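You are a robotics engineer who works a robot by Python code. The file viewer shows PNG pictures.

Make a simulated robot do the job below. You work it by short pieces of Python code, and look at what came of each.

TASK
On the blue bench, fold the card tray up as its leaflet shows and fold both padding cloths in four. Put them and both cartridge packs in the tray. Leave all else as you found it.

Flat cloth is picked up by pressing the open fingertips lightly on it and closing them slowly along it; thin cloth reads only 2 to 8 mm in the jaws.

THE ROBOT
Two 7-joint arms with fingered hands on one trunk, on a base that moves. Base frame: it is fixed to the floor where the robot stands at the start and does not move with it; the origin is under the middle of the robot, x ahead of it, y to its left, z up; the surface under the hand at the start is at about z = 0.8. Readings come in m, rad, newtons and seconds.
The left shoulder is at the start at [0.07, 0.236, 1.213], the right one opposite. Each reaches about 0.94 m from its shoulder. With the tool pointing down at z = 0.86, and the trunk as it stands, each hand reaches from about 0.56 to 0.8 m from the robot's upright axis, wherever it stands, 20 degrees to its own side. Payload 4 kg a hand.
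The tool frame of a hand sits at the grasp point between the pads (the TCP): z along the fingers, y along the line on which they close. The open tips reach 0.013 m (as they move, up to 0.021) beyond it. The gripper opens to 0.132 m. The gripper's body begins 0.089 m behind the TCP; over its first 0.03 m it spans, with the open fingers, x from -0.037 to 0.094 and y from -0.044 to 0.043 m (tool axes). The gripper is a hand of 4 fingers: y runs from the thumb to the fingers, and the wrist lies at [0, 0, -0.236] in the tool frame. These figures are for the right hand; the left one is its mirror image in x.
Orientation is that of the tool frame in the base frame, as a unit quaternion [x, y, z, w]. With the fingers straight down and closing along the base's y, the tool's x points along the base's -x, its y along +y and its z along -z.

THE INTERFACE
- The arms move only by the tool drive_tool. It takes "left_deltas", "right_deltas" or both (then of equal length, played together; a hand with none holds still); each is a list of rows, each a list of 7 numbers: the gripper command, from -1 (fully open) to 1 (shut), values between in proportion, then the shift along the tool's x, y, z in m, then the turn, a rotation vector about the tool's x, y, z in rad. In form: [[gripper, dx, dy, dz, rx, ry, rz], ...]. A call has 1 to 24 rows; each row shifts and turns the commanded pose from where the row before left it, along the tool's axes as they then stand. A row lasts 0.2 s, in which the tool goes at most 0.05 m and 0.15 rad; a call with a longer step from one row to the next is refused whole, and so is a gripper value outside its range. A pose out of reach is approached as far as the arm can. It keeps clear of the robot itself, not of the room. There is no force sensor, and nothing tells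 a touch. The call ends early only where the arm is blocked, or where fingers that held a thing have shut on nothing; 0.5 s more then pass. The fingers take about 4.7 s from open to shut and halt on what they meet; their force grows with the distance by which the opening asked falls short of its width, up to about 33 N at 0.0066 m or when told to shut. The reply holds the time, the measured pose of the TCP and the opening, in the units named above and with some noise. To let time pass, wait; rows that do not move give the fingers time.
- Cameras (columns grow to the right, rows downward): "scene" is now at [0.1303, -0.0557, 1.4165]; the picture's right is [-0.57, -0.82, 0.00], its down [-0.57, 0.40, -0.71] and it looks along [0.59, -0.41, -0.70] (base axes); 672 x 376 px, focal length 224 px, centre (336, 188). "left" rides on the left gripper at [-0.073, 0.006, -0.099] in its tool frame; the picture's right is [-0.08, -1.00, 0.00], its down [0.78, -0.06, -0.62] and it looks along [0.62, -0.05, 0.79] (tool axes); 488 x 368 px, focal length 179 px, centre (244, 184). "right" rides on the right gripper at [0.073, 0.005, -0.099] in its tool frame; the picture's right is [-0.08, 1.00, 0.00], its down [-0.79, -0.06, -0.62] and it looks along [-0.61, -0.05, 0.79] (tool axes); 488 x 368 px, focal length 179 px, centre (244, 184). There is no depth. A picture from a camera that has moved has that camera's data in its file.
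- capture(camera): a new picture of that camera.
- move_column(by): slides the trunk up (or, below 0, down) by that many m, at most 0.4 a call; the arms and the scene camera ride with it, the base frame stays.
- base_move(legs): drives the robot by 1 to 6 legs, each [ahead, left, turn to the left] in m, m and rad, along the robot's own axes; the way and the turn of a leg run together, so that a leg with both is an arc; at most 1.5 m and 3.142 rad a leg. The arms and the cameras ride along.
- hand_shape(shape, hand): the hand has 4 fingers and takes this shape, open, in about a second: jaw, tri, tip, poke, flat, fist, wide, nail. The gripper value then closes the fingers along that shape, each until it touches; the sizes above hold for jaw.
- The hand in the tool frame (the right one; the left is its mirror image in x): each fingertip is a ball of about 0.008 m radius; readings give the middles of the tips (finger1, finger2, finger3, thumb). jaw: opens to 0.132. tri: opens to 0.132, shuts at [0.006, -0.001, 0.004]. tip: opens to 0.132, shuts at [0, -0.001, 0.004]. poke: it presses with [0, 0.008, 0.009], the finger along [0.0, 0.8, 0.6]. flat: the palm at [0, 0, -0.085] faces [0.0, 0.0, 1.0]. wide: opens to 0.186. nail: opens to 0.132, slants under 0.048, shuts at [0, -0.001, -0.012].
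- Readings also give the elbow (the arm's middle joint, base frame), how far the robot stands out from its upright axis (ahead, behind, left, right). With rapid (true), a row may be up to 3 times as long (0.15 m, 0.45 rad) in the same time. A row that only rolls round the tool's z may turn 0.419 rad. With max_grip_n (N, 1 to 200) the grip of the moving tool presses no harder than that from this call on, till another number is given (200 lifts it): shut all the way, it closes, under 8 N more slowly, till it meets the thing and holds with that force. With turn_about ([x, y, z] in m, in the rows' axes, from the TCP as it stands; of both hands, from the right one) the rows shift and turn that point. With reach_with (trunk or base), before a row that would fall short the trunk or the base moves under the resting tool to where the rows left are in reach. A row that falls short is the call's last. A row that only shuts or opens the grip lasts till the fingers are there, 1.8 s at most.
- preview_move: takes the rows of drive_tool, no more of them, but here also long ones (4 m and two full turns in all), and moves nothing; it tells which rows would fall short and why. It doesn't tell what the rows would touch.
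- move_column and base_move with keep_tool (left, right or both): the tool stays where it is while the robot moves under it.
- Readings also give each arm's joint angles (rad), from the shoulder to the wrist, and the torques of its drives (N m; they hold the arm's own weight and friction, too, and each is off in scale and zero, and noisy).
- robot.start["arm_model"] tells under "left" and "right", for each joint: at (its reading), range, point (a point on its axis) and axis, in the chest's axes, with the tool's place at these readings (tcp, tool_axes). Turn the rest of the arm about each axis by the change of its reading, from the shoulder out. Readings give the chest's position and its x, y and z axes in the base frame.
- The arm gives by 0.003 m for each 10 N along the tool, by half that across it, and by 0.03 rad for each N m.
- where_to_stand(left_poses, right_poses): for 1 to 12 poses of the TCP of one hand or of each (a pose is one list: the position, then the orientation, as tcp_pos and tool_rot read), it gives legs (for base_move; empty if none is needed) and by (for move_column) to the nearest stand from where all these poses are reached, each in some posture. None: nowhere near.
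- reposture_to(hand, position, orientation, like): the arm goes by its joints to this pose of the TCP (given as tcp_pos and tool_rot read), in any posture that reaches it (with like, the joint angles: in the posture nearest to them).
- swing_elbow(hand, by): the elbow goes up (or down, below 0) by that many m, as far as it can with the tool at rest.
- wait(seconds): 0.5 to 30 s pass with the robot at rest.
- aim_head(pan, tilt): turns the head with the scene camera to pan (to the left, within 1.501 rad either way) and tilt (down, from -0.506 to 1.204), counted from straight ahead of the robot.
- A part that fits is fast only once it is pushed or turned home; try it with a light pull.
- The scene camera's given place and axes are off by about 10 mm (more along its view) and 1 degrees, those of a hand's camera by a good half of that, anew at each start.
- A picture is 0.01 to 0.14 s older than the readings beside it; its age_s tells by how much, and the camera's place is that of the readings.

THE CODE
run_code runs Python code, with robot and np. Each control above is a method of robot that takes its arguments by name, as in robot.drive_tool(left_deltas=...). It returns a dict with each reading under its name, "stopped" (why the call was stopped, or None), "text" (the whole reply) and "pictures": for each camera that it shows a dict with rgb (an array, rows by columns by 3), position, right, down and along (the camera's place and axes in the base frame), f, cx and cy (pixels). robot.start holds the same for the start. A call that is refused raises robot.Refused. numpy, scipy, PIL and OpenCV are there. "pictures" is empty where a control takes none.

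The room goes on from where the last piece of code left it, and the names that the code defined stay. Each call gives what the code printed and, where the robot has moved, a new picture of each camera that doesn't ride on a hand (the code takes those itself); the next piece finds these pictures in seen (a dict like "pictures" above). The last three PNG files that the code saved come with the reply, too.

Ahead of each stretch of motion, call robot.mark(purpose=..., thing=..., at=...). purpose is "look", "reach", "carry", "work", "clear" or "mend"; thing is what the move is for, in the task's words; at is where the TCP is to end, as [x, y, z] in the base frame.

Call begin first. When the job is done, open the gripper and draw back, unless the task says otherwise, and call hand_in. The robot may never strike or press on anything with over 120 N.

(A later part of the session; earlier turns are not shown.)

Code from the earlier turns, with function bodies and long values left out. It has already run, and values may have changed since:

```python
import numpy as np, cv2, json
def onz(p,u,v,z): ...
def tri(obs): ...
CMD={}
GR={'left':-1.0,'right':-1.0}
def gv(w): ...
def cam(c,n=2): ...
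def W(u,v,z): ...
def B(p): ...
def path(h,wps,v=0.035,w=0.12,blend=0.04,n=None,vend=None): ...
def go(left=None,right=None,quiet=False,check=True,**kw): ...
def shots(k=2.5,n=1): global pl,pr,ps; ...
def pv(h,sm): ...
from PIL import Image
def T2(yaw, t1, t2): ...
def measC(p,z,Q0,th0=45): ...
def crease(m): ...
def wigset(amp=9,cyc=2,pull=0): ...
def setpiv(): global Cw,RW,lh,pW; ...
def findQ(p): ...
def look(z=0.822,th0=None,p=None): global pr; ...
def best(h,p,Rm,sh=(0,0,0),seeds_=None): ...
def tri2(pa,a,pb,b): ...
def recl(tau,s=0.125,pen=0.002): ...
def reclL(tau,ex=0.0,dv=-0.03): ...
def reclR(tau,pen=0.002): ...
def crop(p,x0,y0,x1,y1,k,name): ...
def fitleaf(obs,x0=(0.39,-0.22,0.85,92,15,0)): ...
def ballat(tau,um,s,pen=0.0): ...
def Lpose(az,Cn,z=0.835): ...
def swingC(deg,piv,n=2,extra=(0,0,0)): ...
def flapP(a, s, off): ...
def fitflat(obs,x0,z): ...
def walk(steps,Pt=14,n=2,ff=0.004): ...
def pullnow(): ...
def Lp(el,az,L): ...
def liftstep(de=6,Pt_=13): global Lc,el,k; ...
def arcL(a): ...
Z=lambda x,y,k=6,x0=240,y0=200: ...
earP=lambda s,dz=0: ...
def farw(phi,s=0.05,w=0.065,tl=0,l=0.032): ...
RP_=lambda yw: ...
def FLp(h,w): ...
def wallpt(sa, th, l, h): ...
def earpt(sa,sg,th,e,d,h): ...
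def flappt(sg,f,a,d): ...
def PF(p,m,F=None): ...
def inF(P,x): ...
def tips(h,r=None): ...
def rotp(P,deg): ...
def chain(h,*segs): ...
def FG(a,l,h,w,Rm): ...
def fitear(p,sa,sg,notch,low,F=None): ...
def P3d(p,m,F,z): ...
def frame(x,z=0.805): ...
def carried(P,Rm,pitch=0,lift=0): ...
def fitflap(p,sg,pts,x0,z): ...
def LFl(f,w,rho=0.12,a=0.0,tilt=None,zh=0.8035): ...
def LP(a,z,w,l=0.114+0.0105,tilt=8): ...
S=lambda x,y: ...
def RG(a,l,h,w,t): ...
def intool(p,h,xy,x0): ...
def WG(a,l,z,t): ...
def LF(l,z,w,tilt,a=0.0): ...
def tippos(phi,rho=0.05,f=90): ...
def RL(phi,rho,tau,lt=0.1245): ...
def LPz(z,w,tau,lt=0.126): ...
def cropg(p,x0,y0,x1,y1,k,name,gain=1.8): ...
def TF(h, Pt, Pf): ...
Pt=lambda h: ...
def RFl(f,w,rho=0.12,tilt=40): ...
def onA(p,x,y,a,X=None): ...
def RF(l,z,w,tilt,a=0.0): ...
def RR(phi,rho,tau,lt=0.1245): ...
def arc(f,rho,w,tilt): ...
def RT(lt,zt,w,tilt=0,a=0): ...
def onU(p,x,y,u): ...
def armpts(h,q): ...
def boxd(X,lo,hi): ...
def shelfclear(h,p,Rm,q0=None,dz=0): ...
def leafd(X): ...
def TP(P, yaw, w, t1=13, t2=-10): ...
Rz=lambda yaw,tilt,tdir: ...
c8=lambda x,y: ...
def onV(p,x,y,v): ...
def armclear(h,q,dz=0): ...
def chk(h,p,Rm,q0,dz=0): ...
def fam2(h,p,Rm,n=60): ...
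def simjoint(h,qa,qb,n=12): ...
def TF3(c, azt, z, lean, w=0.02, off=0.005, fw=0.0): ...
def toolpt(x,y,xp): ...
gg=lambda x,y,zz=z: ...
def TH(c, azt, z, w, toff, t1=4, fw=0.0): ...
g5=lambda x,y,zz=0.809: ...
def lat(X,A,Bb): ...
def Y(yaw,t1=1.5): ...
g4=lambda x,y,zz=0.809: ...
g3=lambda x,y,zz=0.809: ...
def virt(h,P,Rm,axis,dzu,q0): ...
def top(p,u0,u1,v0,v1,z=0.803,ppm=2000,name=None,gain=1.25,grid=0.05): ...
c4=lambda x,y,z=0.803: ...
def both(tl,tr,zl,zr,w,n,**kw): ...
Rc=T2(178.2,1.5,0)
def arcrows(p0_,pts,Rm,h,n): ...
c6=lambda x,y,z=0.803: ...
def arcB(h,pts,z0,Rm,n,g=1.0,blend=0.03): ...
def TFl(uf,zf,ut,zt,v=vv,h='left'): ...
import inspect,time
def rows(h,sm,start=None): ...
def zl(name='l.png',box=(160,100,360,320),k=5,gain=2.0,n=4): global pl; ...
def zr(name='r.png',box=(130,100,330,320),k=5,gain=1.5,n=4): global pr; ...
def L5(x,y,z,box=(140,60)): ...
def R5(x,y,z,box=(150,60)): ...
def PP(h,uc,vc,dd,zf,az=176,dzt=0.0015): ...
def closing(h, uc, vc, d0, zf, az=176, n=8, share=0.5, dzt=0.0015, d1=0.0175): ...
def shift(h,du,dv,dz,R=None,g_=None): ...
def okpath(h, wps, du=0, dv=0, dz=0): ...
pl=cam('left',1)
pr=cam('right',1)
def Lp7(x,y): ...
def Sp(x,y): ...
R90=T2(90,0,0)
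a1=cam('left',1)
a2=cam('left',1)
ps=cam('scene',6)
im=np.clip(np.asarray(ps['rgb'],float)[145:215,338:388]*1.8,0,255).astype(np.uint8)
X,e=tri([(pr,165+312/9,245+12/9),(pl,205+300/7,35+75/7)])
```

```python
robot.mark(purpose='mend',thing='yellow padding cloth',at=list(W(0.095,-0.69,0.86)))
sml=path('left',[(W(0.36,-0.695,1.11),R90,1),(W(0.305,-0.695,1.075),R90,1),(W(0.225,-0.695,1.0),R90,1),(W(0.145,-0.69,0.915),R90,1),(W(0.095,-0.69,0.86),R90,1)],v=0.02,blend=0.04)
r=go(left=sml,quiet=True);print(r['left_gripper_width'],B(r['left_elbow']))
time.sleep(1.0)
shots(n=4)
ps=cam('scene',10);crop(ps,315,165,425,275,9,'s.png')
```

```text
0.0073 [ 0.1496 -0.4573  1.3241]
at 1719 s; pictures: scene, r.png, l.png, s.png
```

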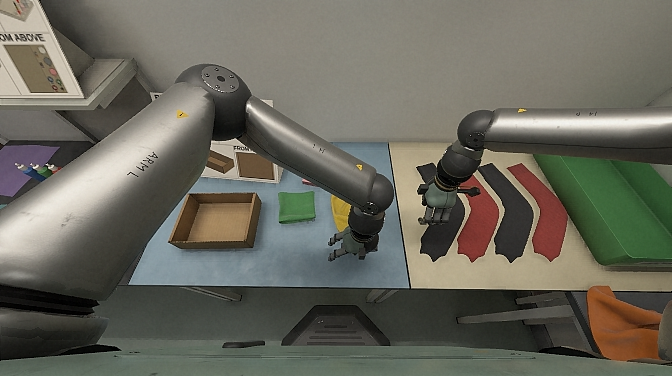

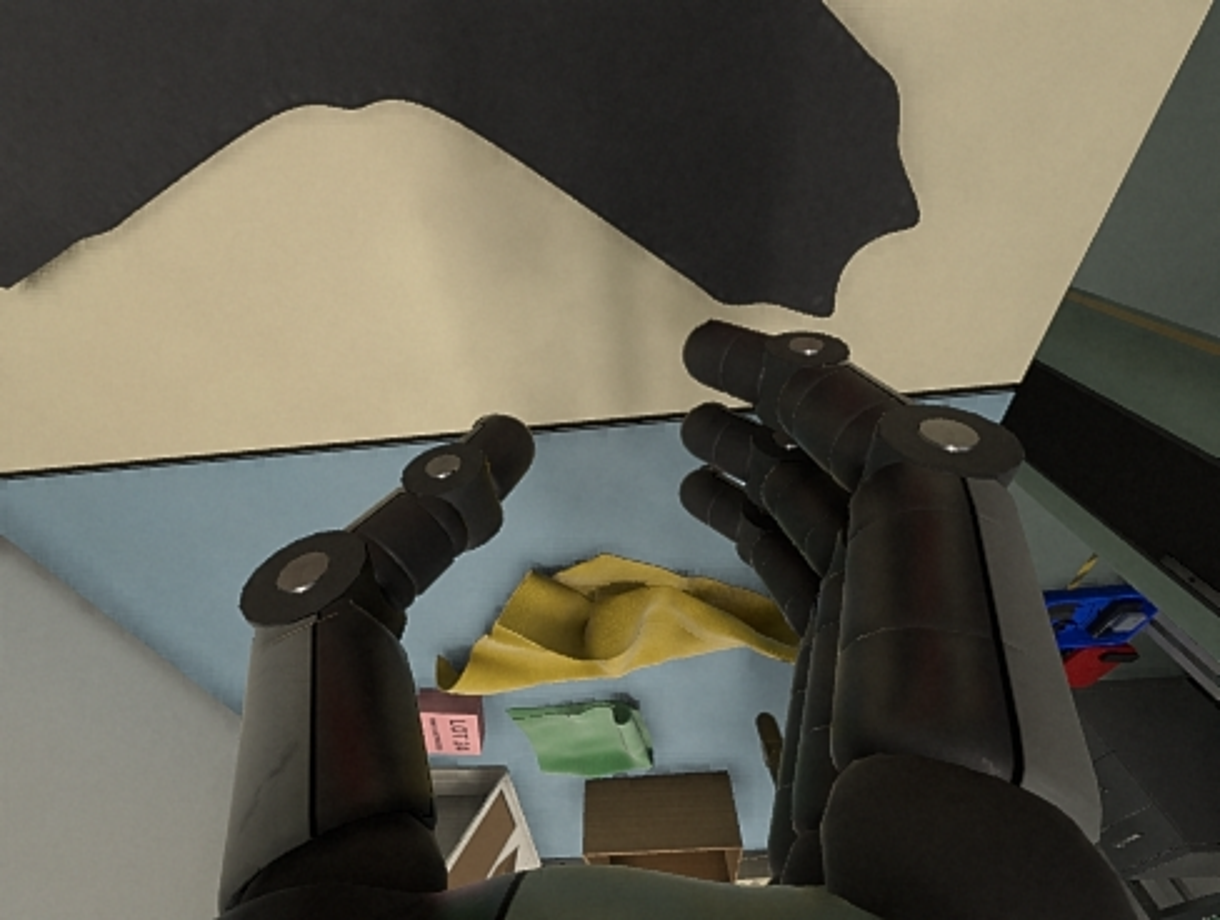

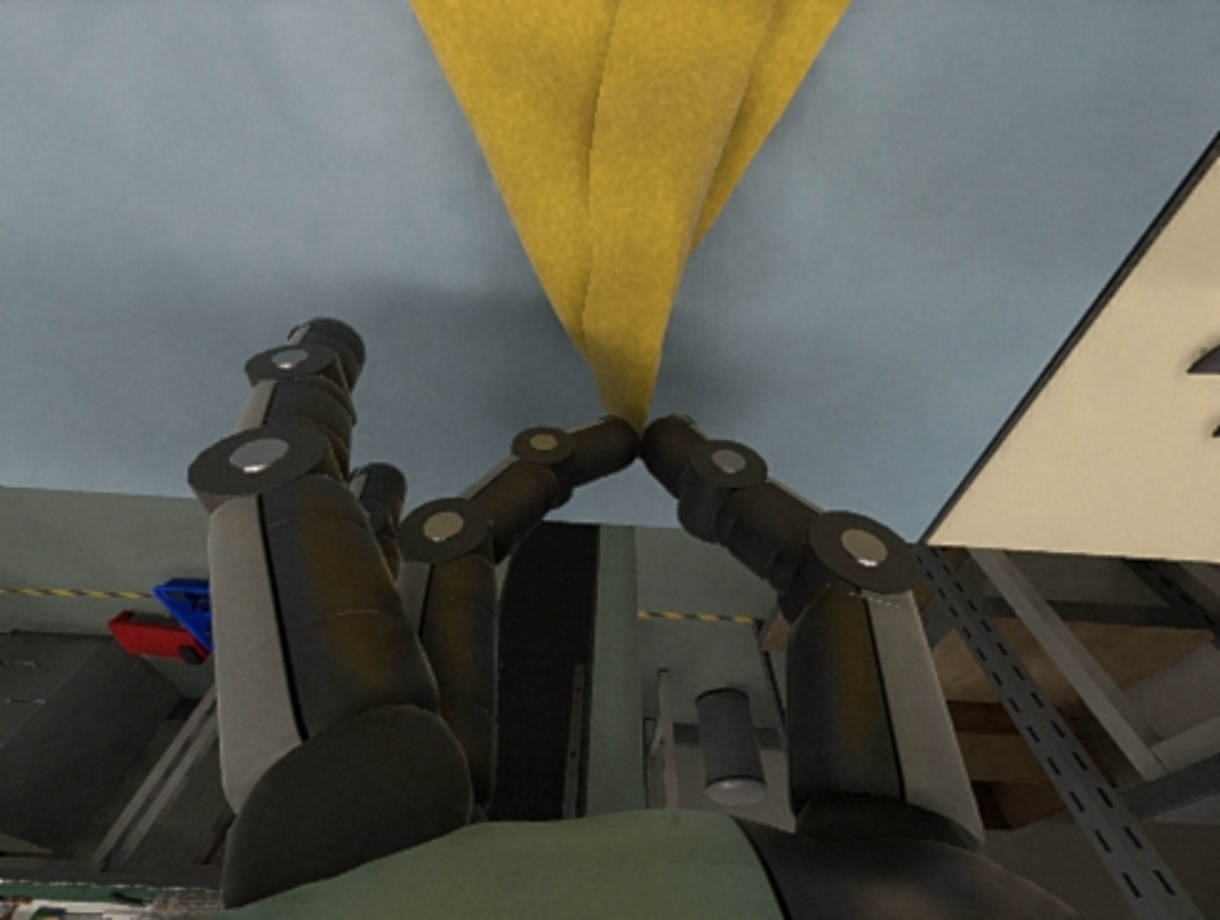

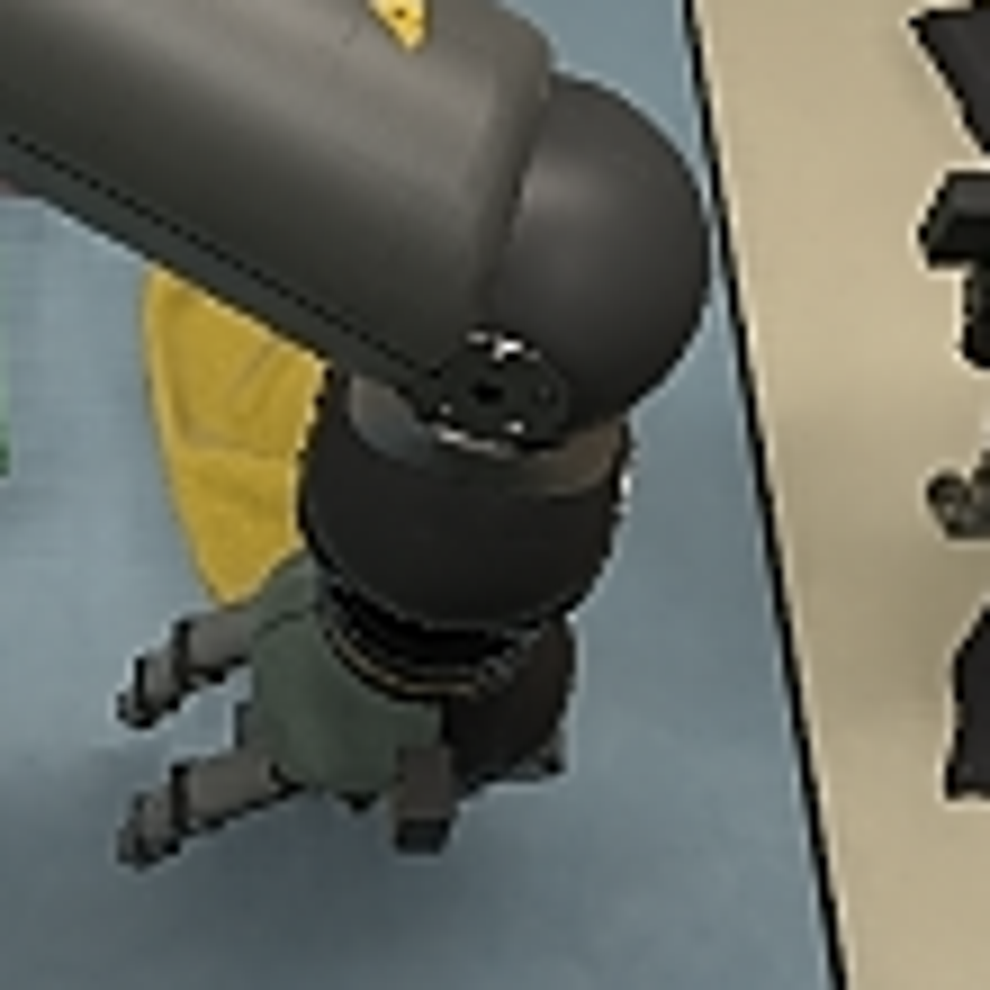

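```python
zr(box=(165,210,330,290),k=8,gain=1.6,n=16)
top(pr,0.05,0.45,-0.85,-0.55,0.803,2500,'t.png',gain=1.6)
```

```text
at 1719 s; pictures: r.png, t.png
```

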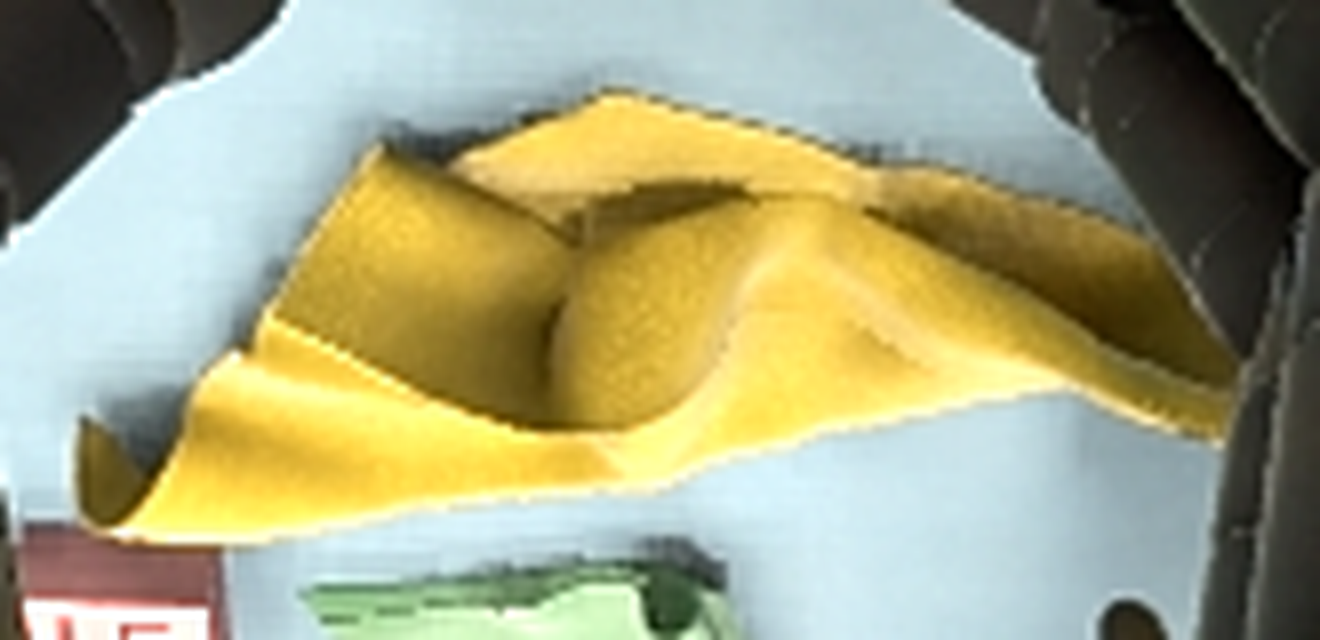

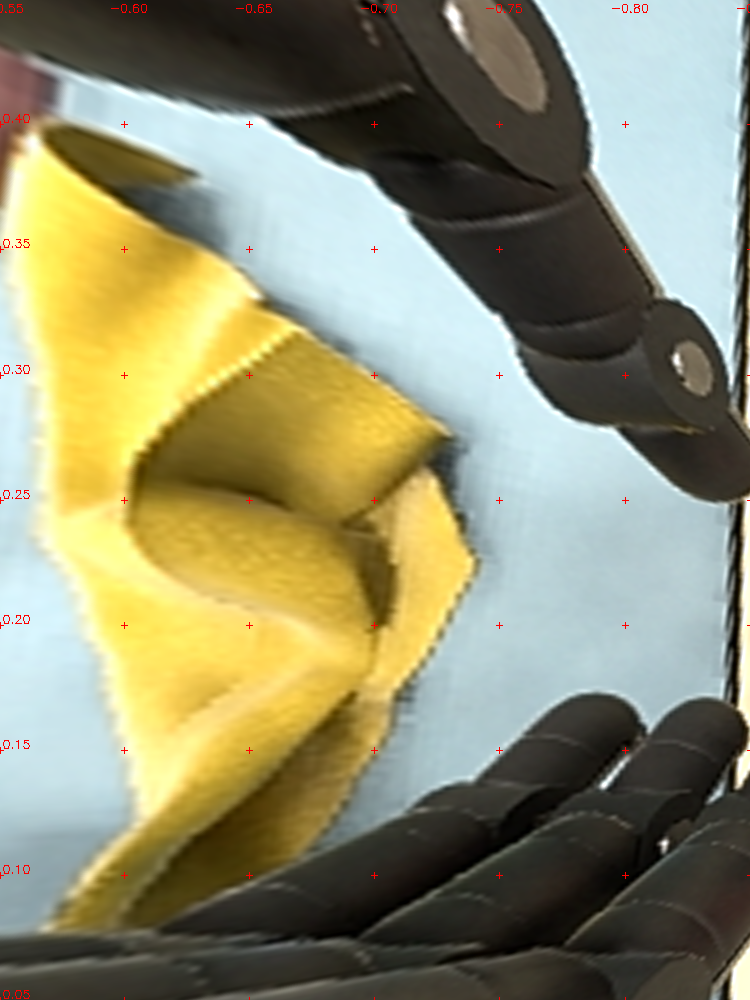

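```python
pr0=pr
robot.mark(purpose='mend',thing='yellow padding cloth',at=list(W(0.27,-0.785,0.875)))
smr=path('right',[(W(0.27,-0.785,0.875),Rc,gv(0.07))],v=0.025)
r=go(right=smr,quiet=True)
zr(box=(140,110,370,300),k=5,gain=1.6,n=10)
top(pr,0.10,0.42,-0.82,-0.55,0.803,3000,'t.png',gain=1.6)
```

```text
at 1721 s; pictures: scene, r.png, t.png
```

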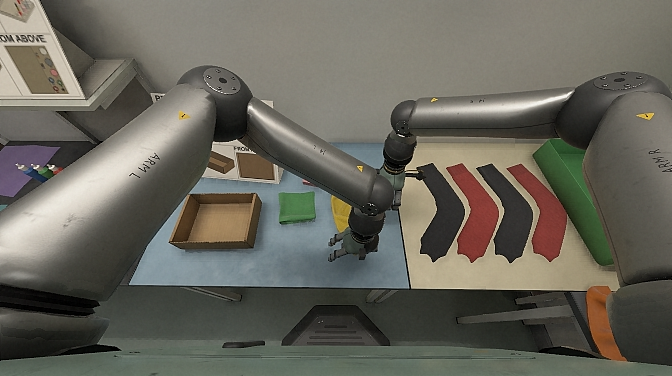

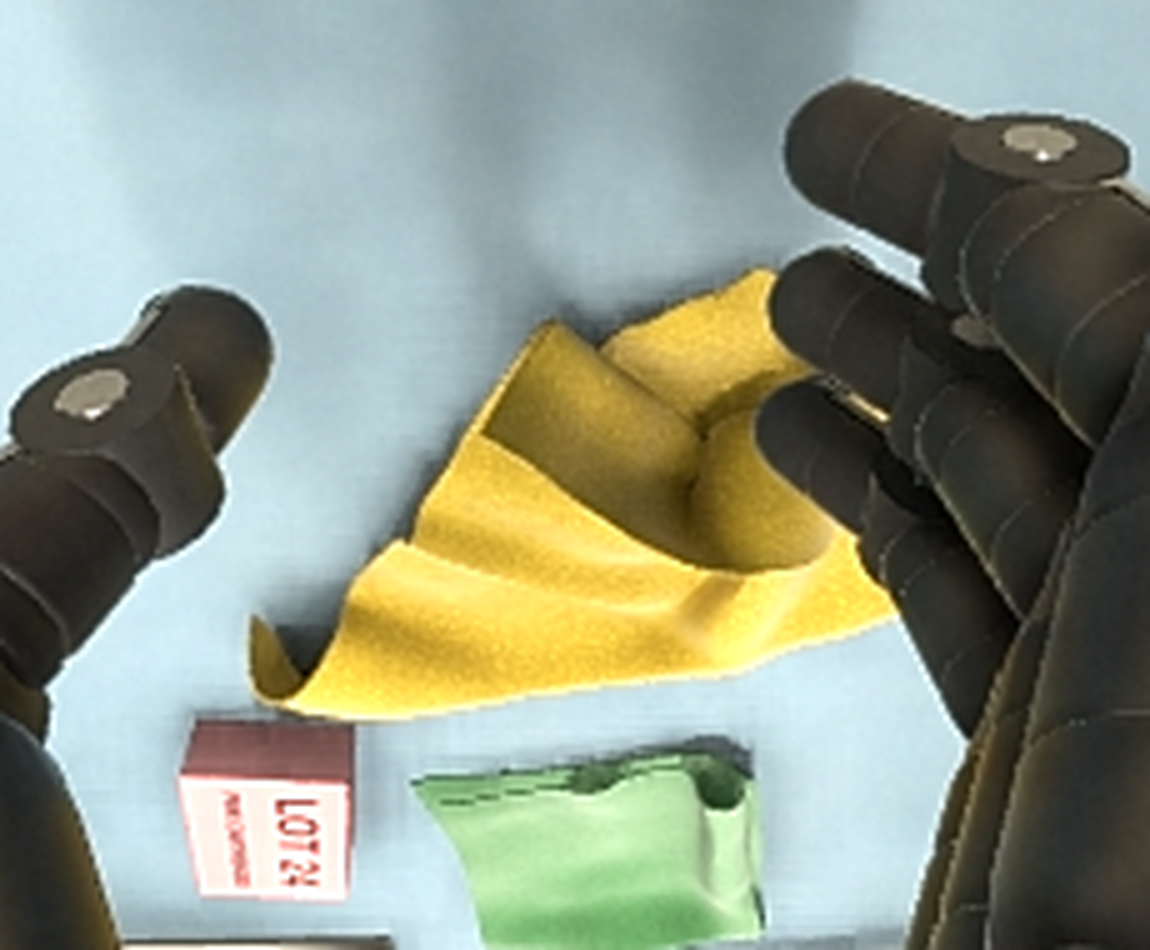

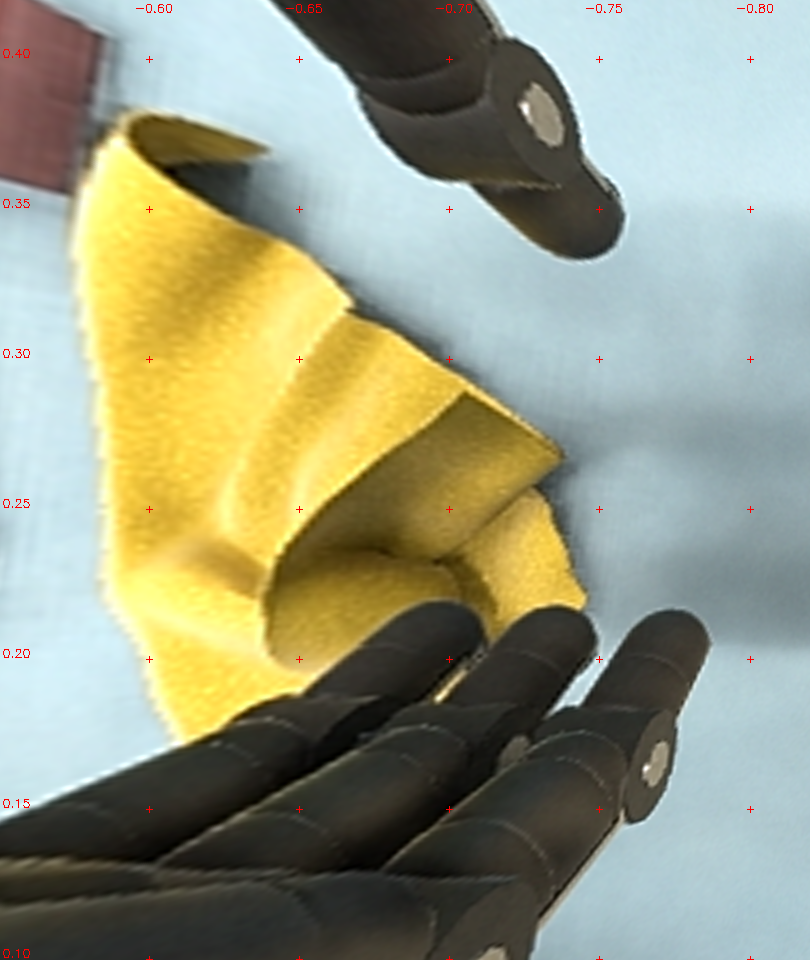

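```python
def P0(x,y): return (pr0,165+x/8,210+y/8)
def P1(x,y): return (pr,140+x/5,110+y/5)
for nm,a,b in (('ridge end',(272,315),(475,432)),('vertex',(380,148),(552,322)),('flat',(615,90),(762,268)),('notch',(575,240),(703,437)),('tip',(88,415),(256,613)),('ridge2',(240,352),(405,540)),('ridge mid',(560,432),(740,572))):
    X,e=tri([P0(*a),P1(*b)]);print(nm,np.round(B(X),4),e)
zr(box=(215,155,305,235),k=12,gain=1.6,n=16)
```

```text
ridge end [ 0.2814 -0.7555  0.8587] [array([0., 0.]), array([-0.1, -0. ])]
vertex [ 0.2675 -0.7506  0.8217] [array([0.4, 0.3]), array([-0.6, -0.4])]
flat [ 0.2218 -0.751   0.8122] [array([-0.1, -0.1]), array([0.1, 0.1])]
notch [ 0.2355 -0.7102  0.8185] [array([0.2, 0.2]), array([-0.2, -0.2])]
tip [ 0.3527 -0.674   0.8294] [array([0.4, 0.2]), array([-0.5, -0.2])]
ridge2 [ 0.3074 -0.7024  0.8341] [array([0.5, 0.3]), array([-0.7, -0.5])]
ridge mid [ 0.2364 -0.7182  0.8643] [array([0.1, 0.1]), array([-0.1, -0.2])]
at 1721 s; pictures: r.png
```

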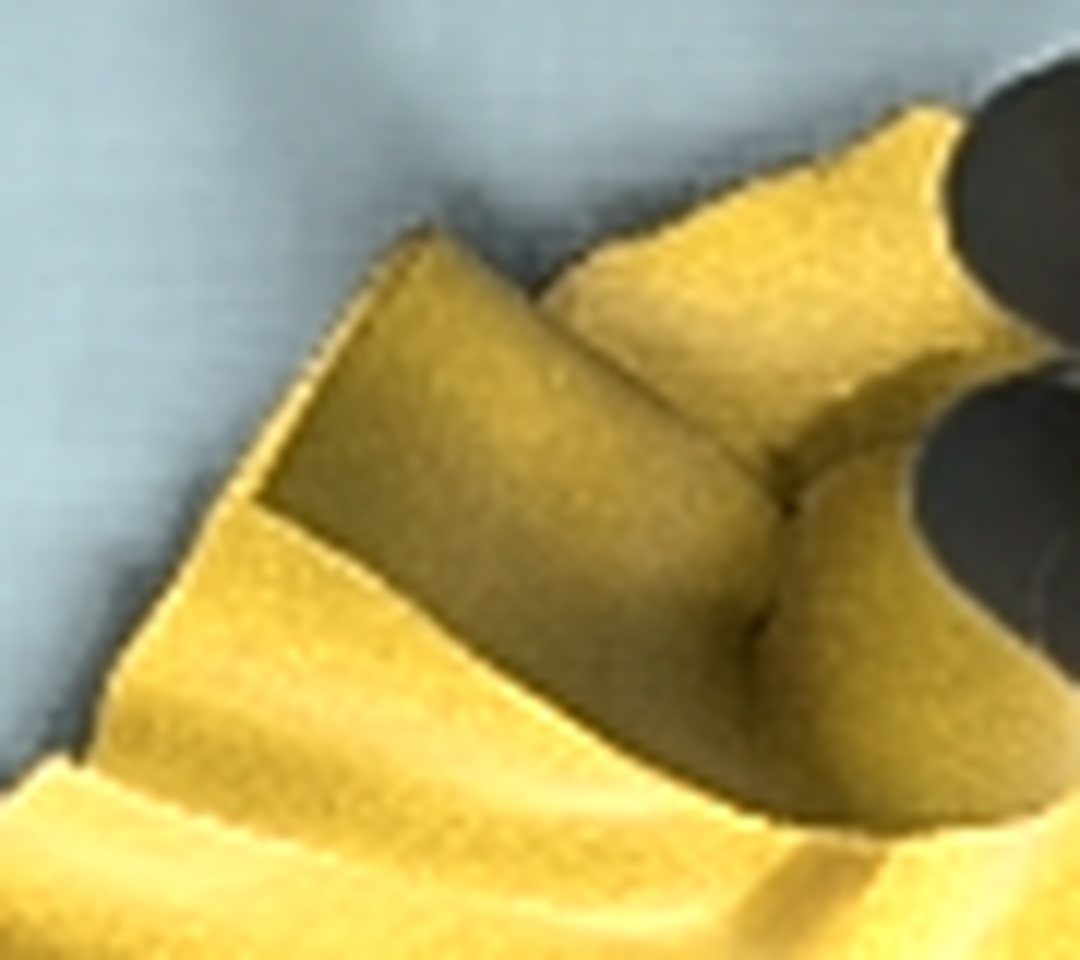

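```python
pr1=pr
robot.mark(purpose='mend',thing='yellow padding cloth',at=list(W(0.272,-0.745,0.885)))
R222=T2(222,0,0)
smr=path('right',[(W(0.275,-0.755,0.888),R222,gv(0.045))],v=0.02,w=0.13)
sml=path('left',[(W(0.095,-0.688,0.858),T2(130,0,0),1)],w=0.13,n=len(smr))
r=go(left=sml,right=smr,quiet=True)
zr(box=(150,70,350,270),k=5,gain=1.6,n=10);zl(box=(150,0,488,250),k=3,gain=1.6,n=4)
```

```text
at 1724 s; pictures: scene, r.png, l.png
```

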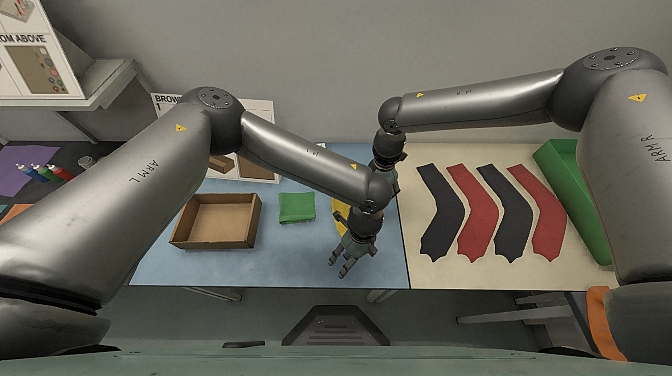

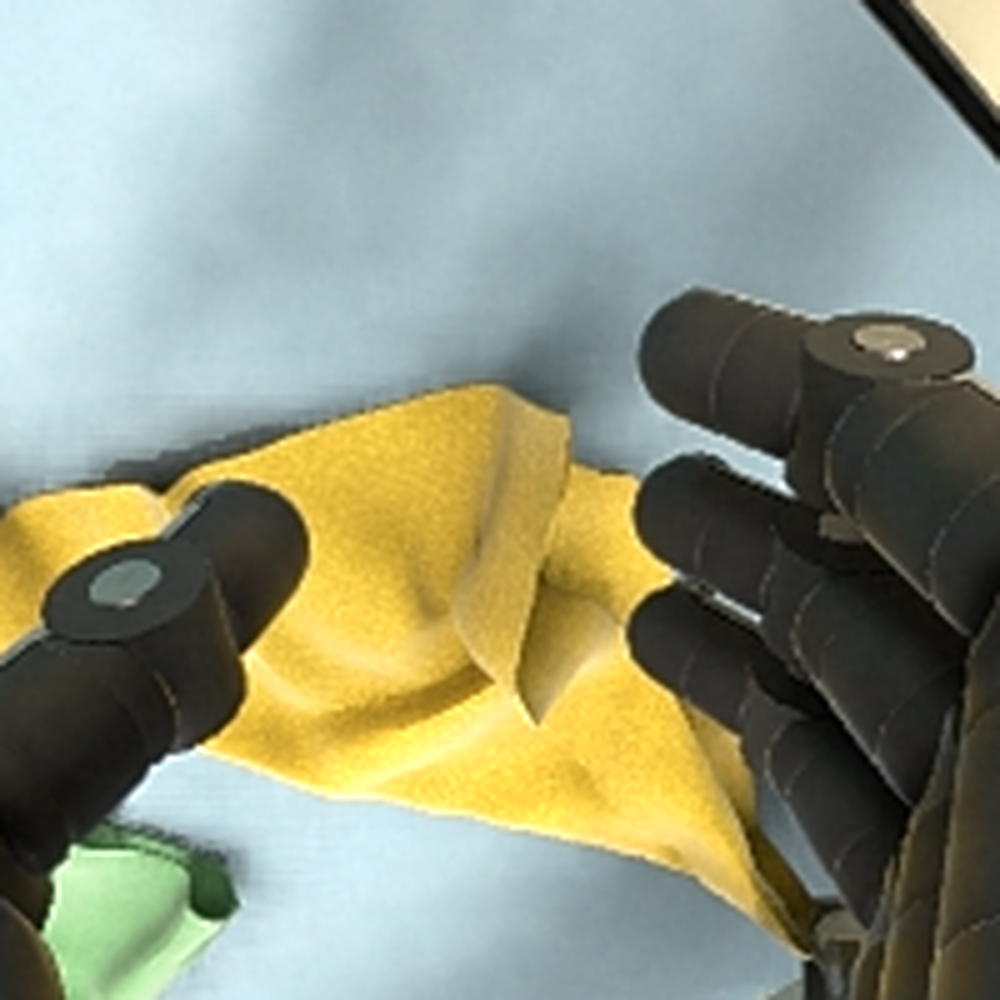

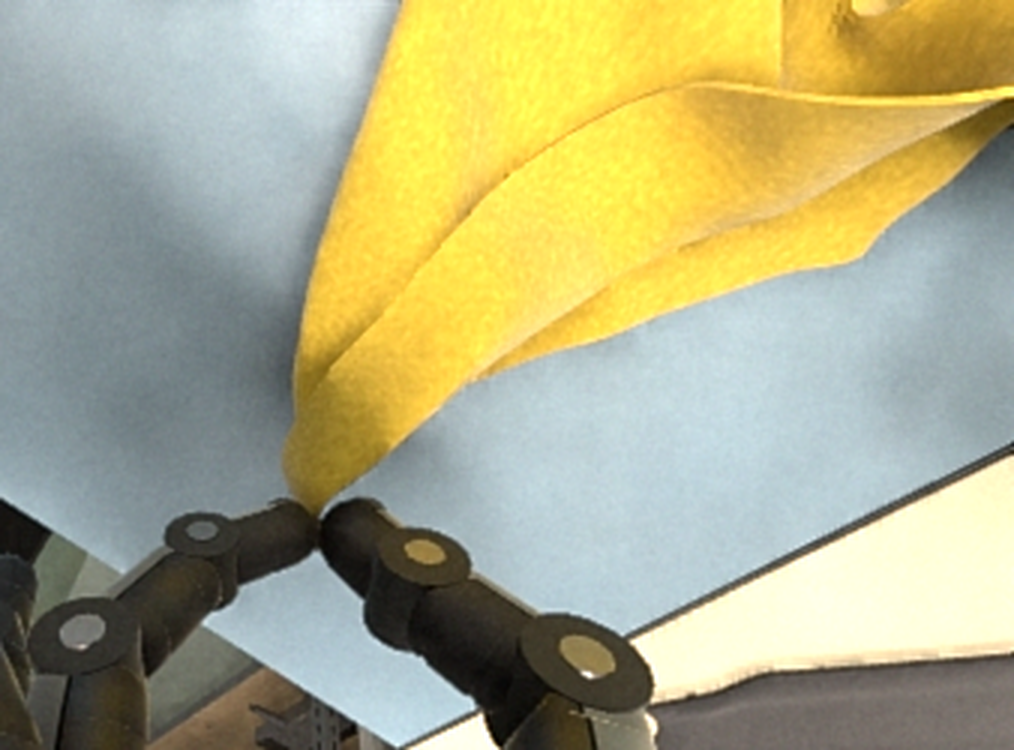

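```python
pr2=pr
def P2(x,y): return (pr2,150+x/5,70+y/5)
def P1(x,y): return (pr1,140+x/5,110+y/5)
old={'ridge end':((272,315),(475,432)),'vertex':((380,148),(552,322)),'flat':((615,90),(762,268)),'notch':((575,240),(703,437)),'ridge2':((240,352),(405,540))}
new={'a':(497,387),'b':(570,418),'c':(540,722),'d':(460,600),'e':(637,478),'f':(140,487),'g':(615,622),'h':(570,462),'i':(520,690),'j':(540,565)}
for nm,(a,b) in old.items():
    res=[]
    for k,c in new.items():
        X,e=tri([P0(*a),P1(*b),P2(*c)]);res.append((float(np.round(np.abs(e).max(),1)),k,np.round(B(X),3)))
    res.sort(key=lambda t:t[0]);print(nm,res[:3])
zr(box=(215,130,295,225),k=11,gain=1.5,n=16)
```

```text
ridge end [(3.3, 'a', array([ 0.279, -0.765,  0.865])), (4.5, 'b', array([ 0.275, -0.773,  0.874])), (7.9, 'h', array([ 0.274, -0.772,  0.875]))]
vertex [(1.0, 'a', array([ 0.267, -0.751,  0.822])), (6.3, 'b', array([ 0.262, -0.762,  0.837])), (12.2, 'h', array([ 0.261, -0.761,  0.839]))]
flat [(1.6, 'e', array([ 0.222, -0.747,  0.808])), (5.4, 'h', array([ 0.223, -0.733,  0.793])), (7.7, 'b', array([ 0.226, -0.738,  0.795]))]
notch [(2.2, 'j', array([ 0.235, -0.722,  0.828])), (3.5, 'd', array([ 0.235, -0.697,  0.81 ])), (8.6, 'g', array([ 0.232, -0.737,  0.845]))]
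ridge2 [(1.9, 'f', array([ 0.313, -0.686,  0.823])), (13.0, 'h', array([ 0.279, -0.775,  0.888])), (14.2, 'a', array([ 0.285, -0.769,  0.88 ]))]
at 1724 s; pictures: r.png
```

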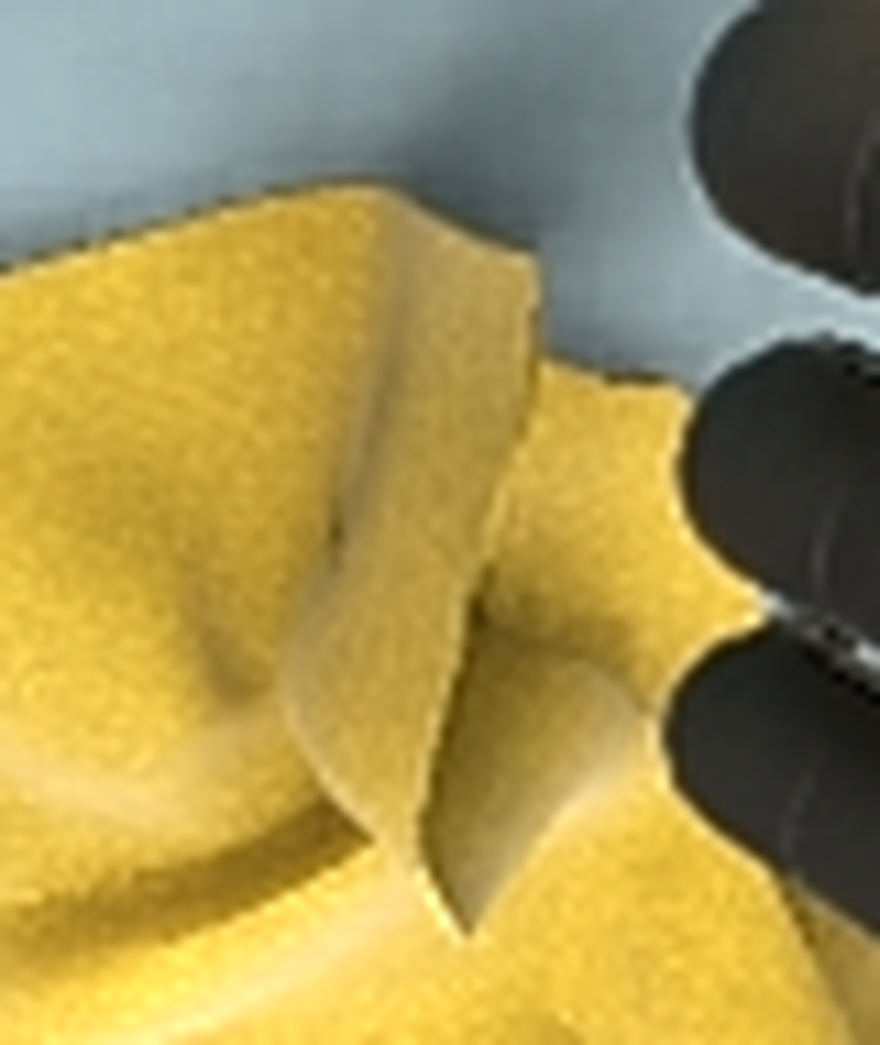

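```python
import inspect
ps=cam('scene',4)
pr=cam('right',4);pl=cam('left',4)
Image.fromarray(np.clip(np.asarray(pr['rgb'],float)*1.3,0,255).astype(np.uint8)).resize((1464,1104),Image.LANCZOS).save('r.png')
Image.fromarray(np.clip(np.asarray(pl['rgb'],float)*1.6,0,255).astype(np.uint8)).resize((1464,1104),Image.LANCZOS).save('l.png')
Image.fromarray(np.asarray(ps['rgb']).astype(np.uint8)).resize((1344,752),Image.LANCZOS).save('s.png')
print(B(CMD['left'][0]),B(CMD['right'][0]),GR)
print(B(pr['position']),B(pl['position']),B(ps['position']))
```

```text
[ 0.095 -0.688  0.858] [ 0.275 -0.755  0.888] {'left': 1.0, 'right': 0.31818181818181823}
[ 0.3195 -0.8161  0.9842] [ 0.1482 -0.6321  0.9556] [-0.1113 -0.6286  1.5234]
at 1724 s; pictures: r.png, l.png, s.png
```

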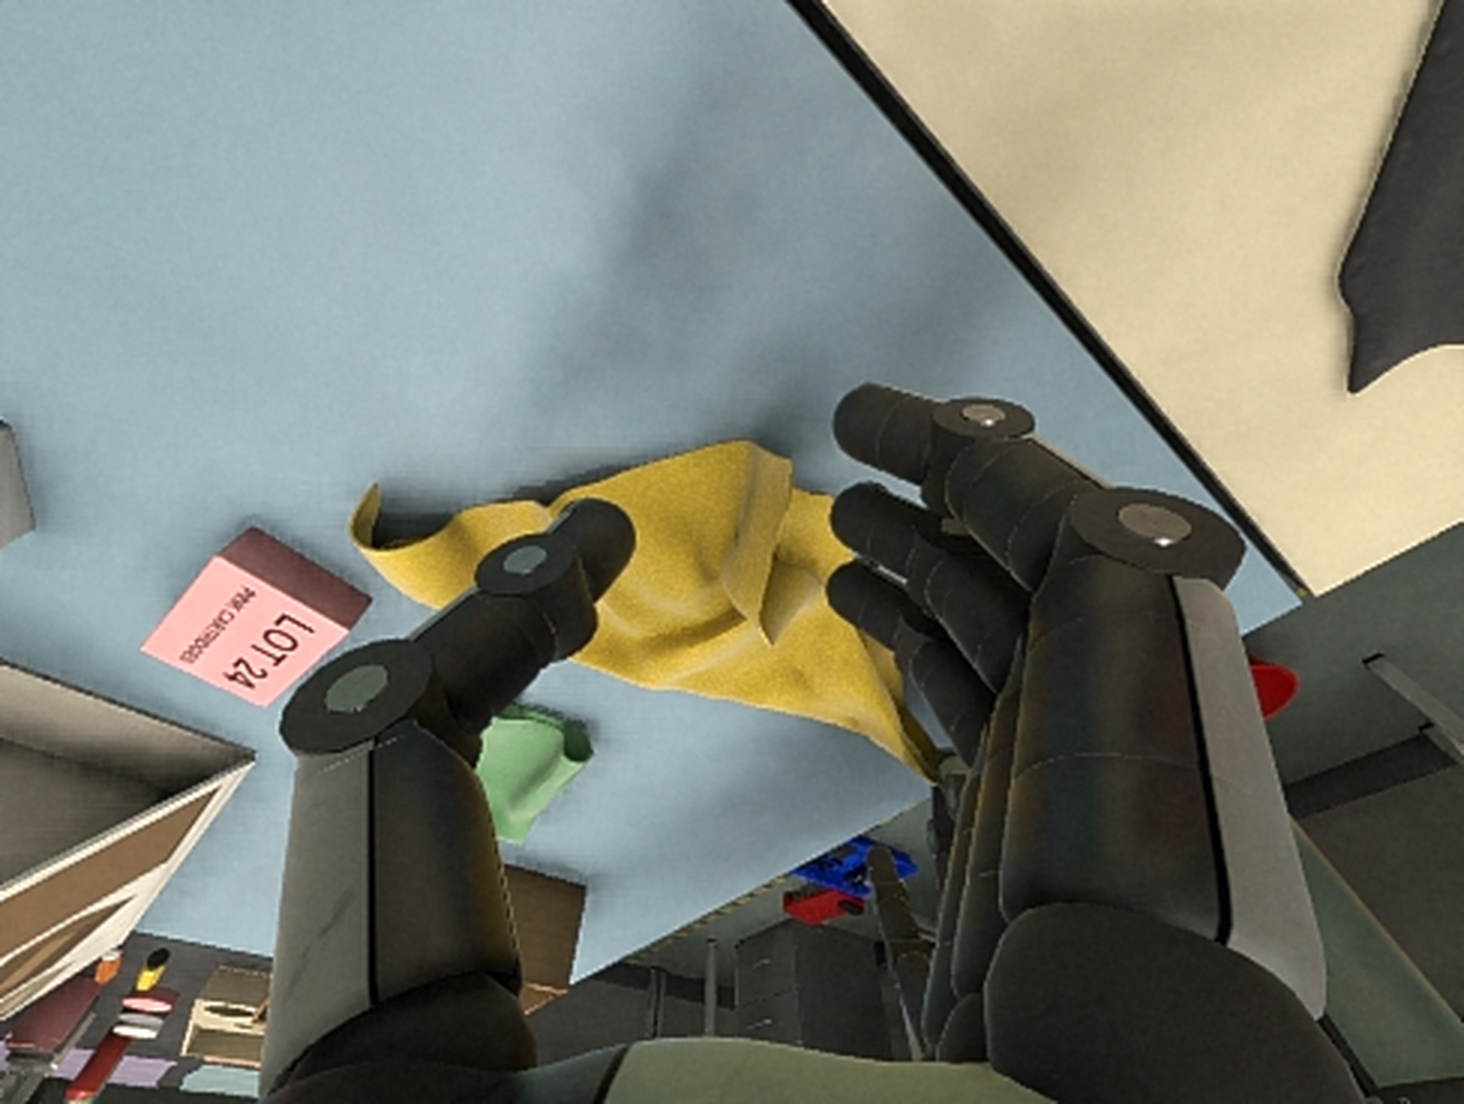

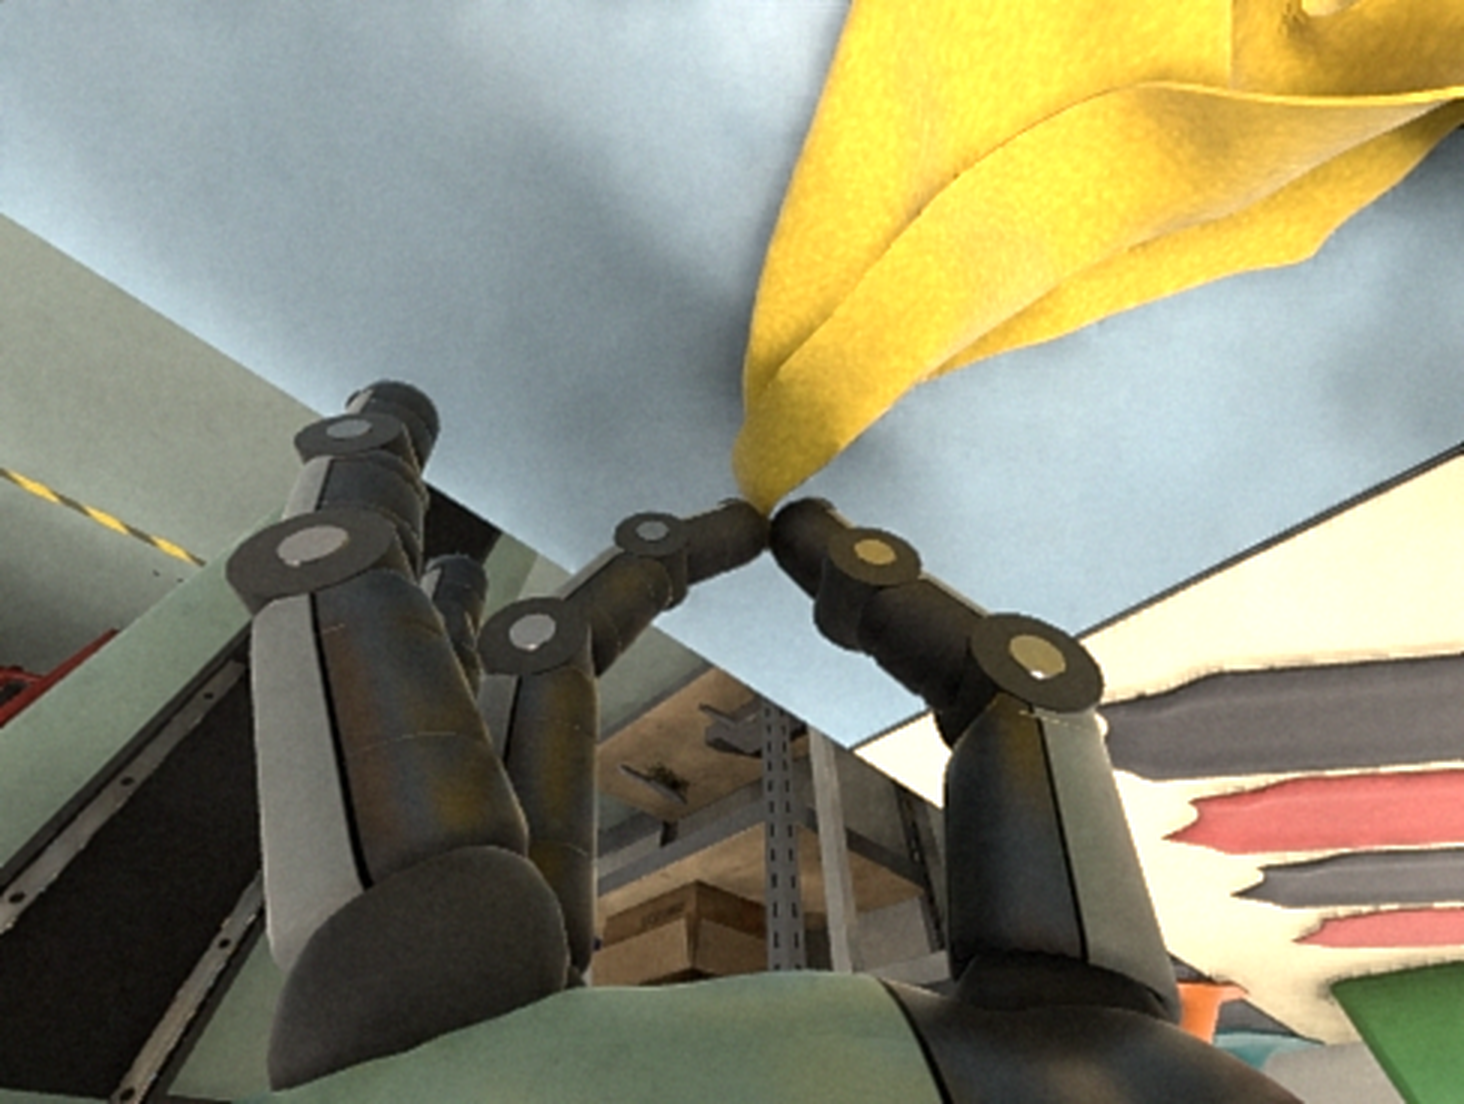

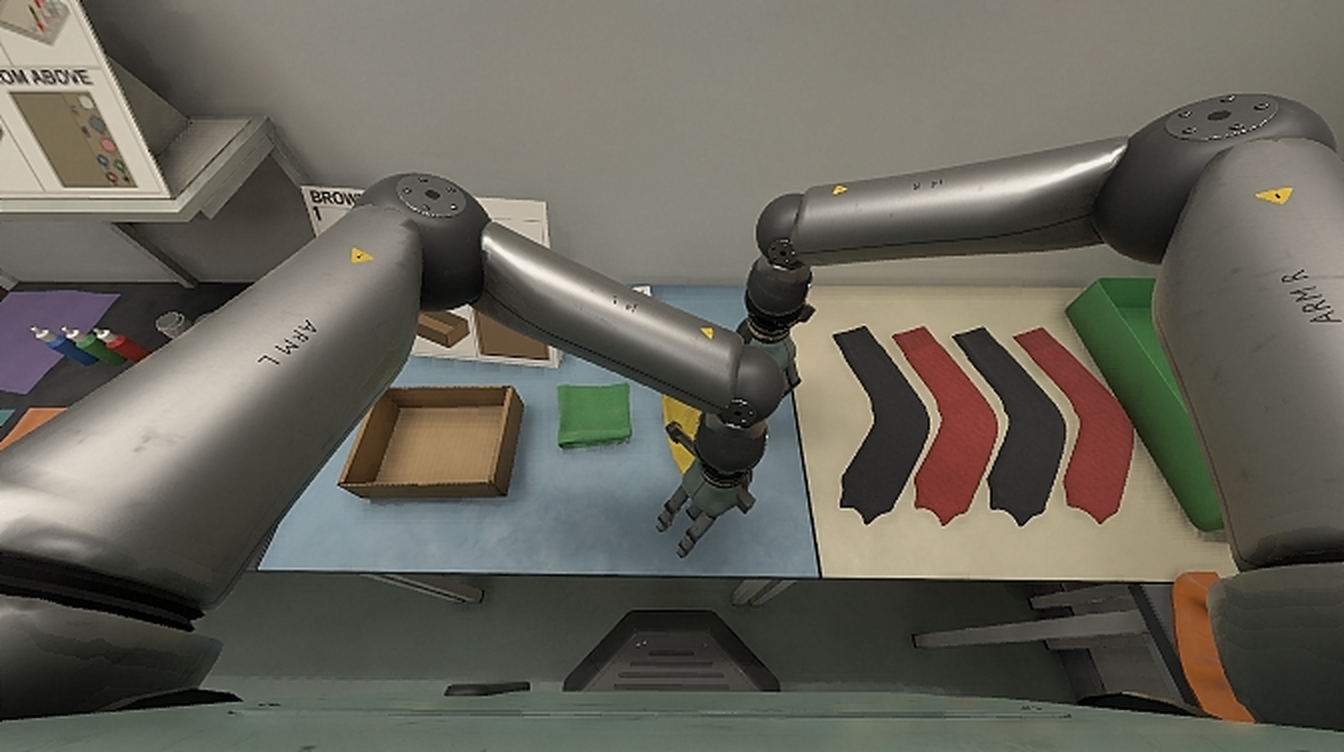

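```python
zr('r.png',box=(190,125,320,265),k=8,gain=1.4,n=10)
pl=cam('left',8)
im=np.clip(np.asarray(pl['rgb'],float)*1.2,0,255).astype(np.uint8)
Image.fromarray(im[0:130,300:488]).resize((188*7,130*7),Image.LANCZOS).save('l.png')
for nm,(x,y) in dict(a=(775/3,645/3),b=(750/3,440/3),c=(792/3,460/3),d=(725/3,580/3)).items():
    print(nm,[np.round(B(onz(pr,x,y,z)),3).tolist() for z in (0.81,0.83,0.85,0.87)])
print([np.round(B(t),3) for t in tips('right')])
```

```text
a [[0.185, -0.666, 0.81], [0.201, -0.683, 0.83], [0.216, -0.701, 0.85], [0.232, -0.718, 0.87]]
b [[0.262, -0.746, 0.81], [0.269, -0.754, 0.83], [0.275, -0.762, 0.85], [0.282, -0.77, 0.87]]
c [[0.245, -0.749, 0.81], [0.254, -0.756, 0.83], [0.262, -0.764, 0.85], [0.271, -0.772, 0.87]]
d [[0.23, -0.686, 0.81], [0.24, -0.701, 0.83], [0.25, -0.716, 0.85], [0.261, -0.731, 0.87]]
[array([ 0.269, -0.792,  0.883]), array([ 0.253, -0.776,  0.883]), array([ 0.237, -0.759,  0.883]), array([ 0.299, -0.734,  0.885])]
at 1724 s; pictures: r.png, l.png
```

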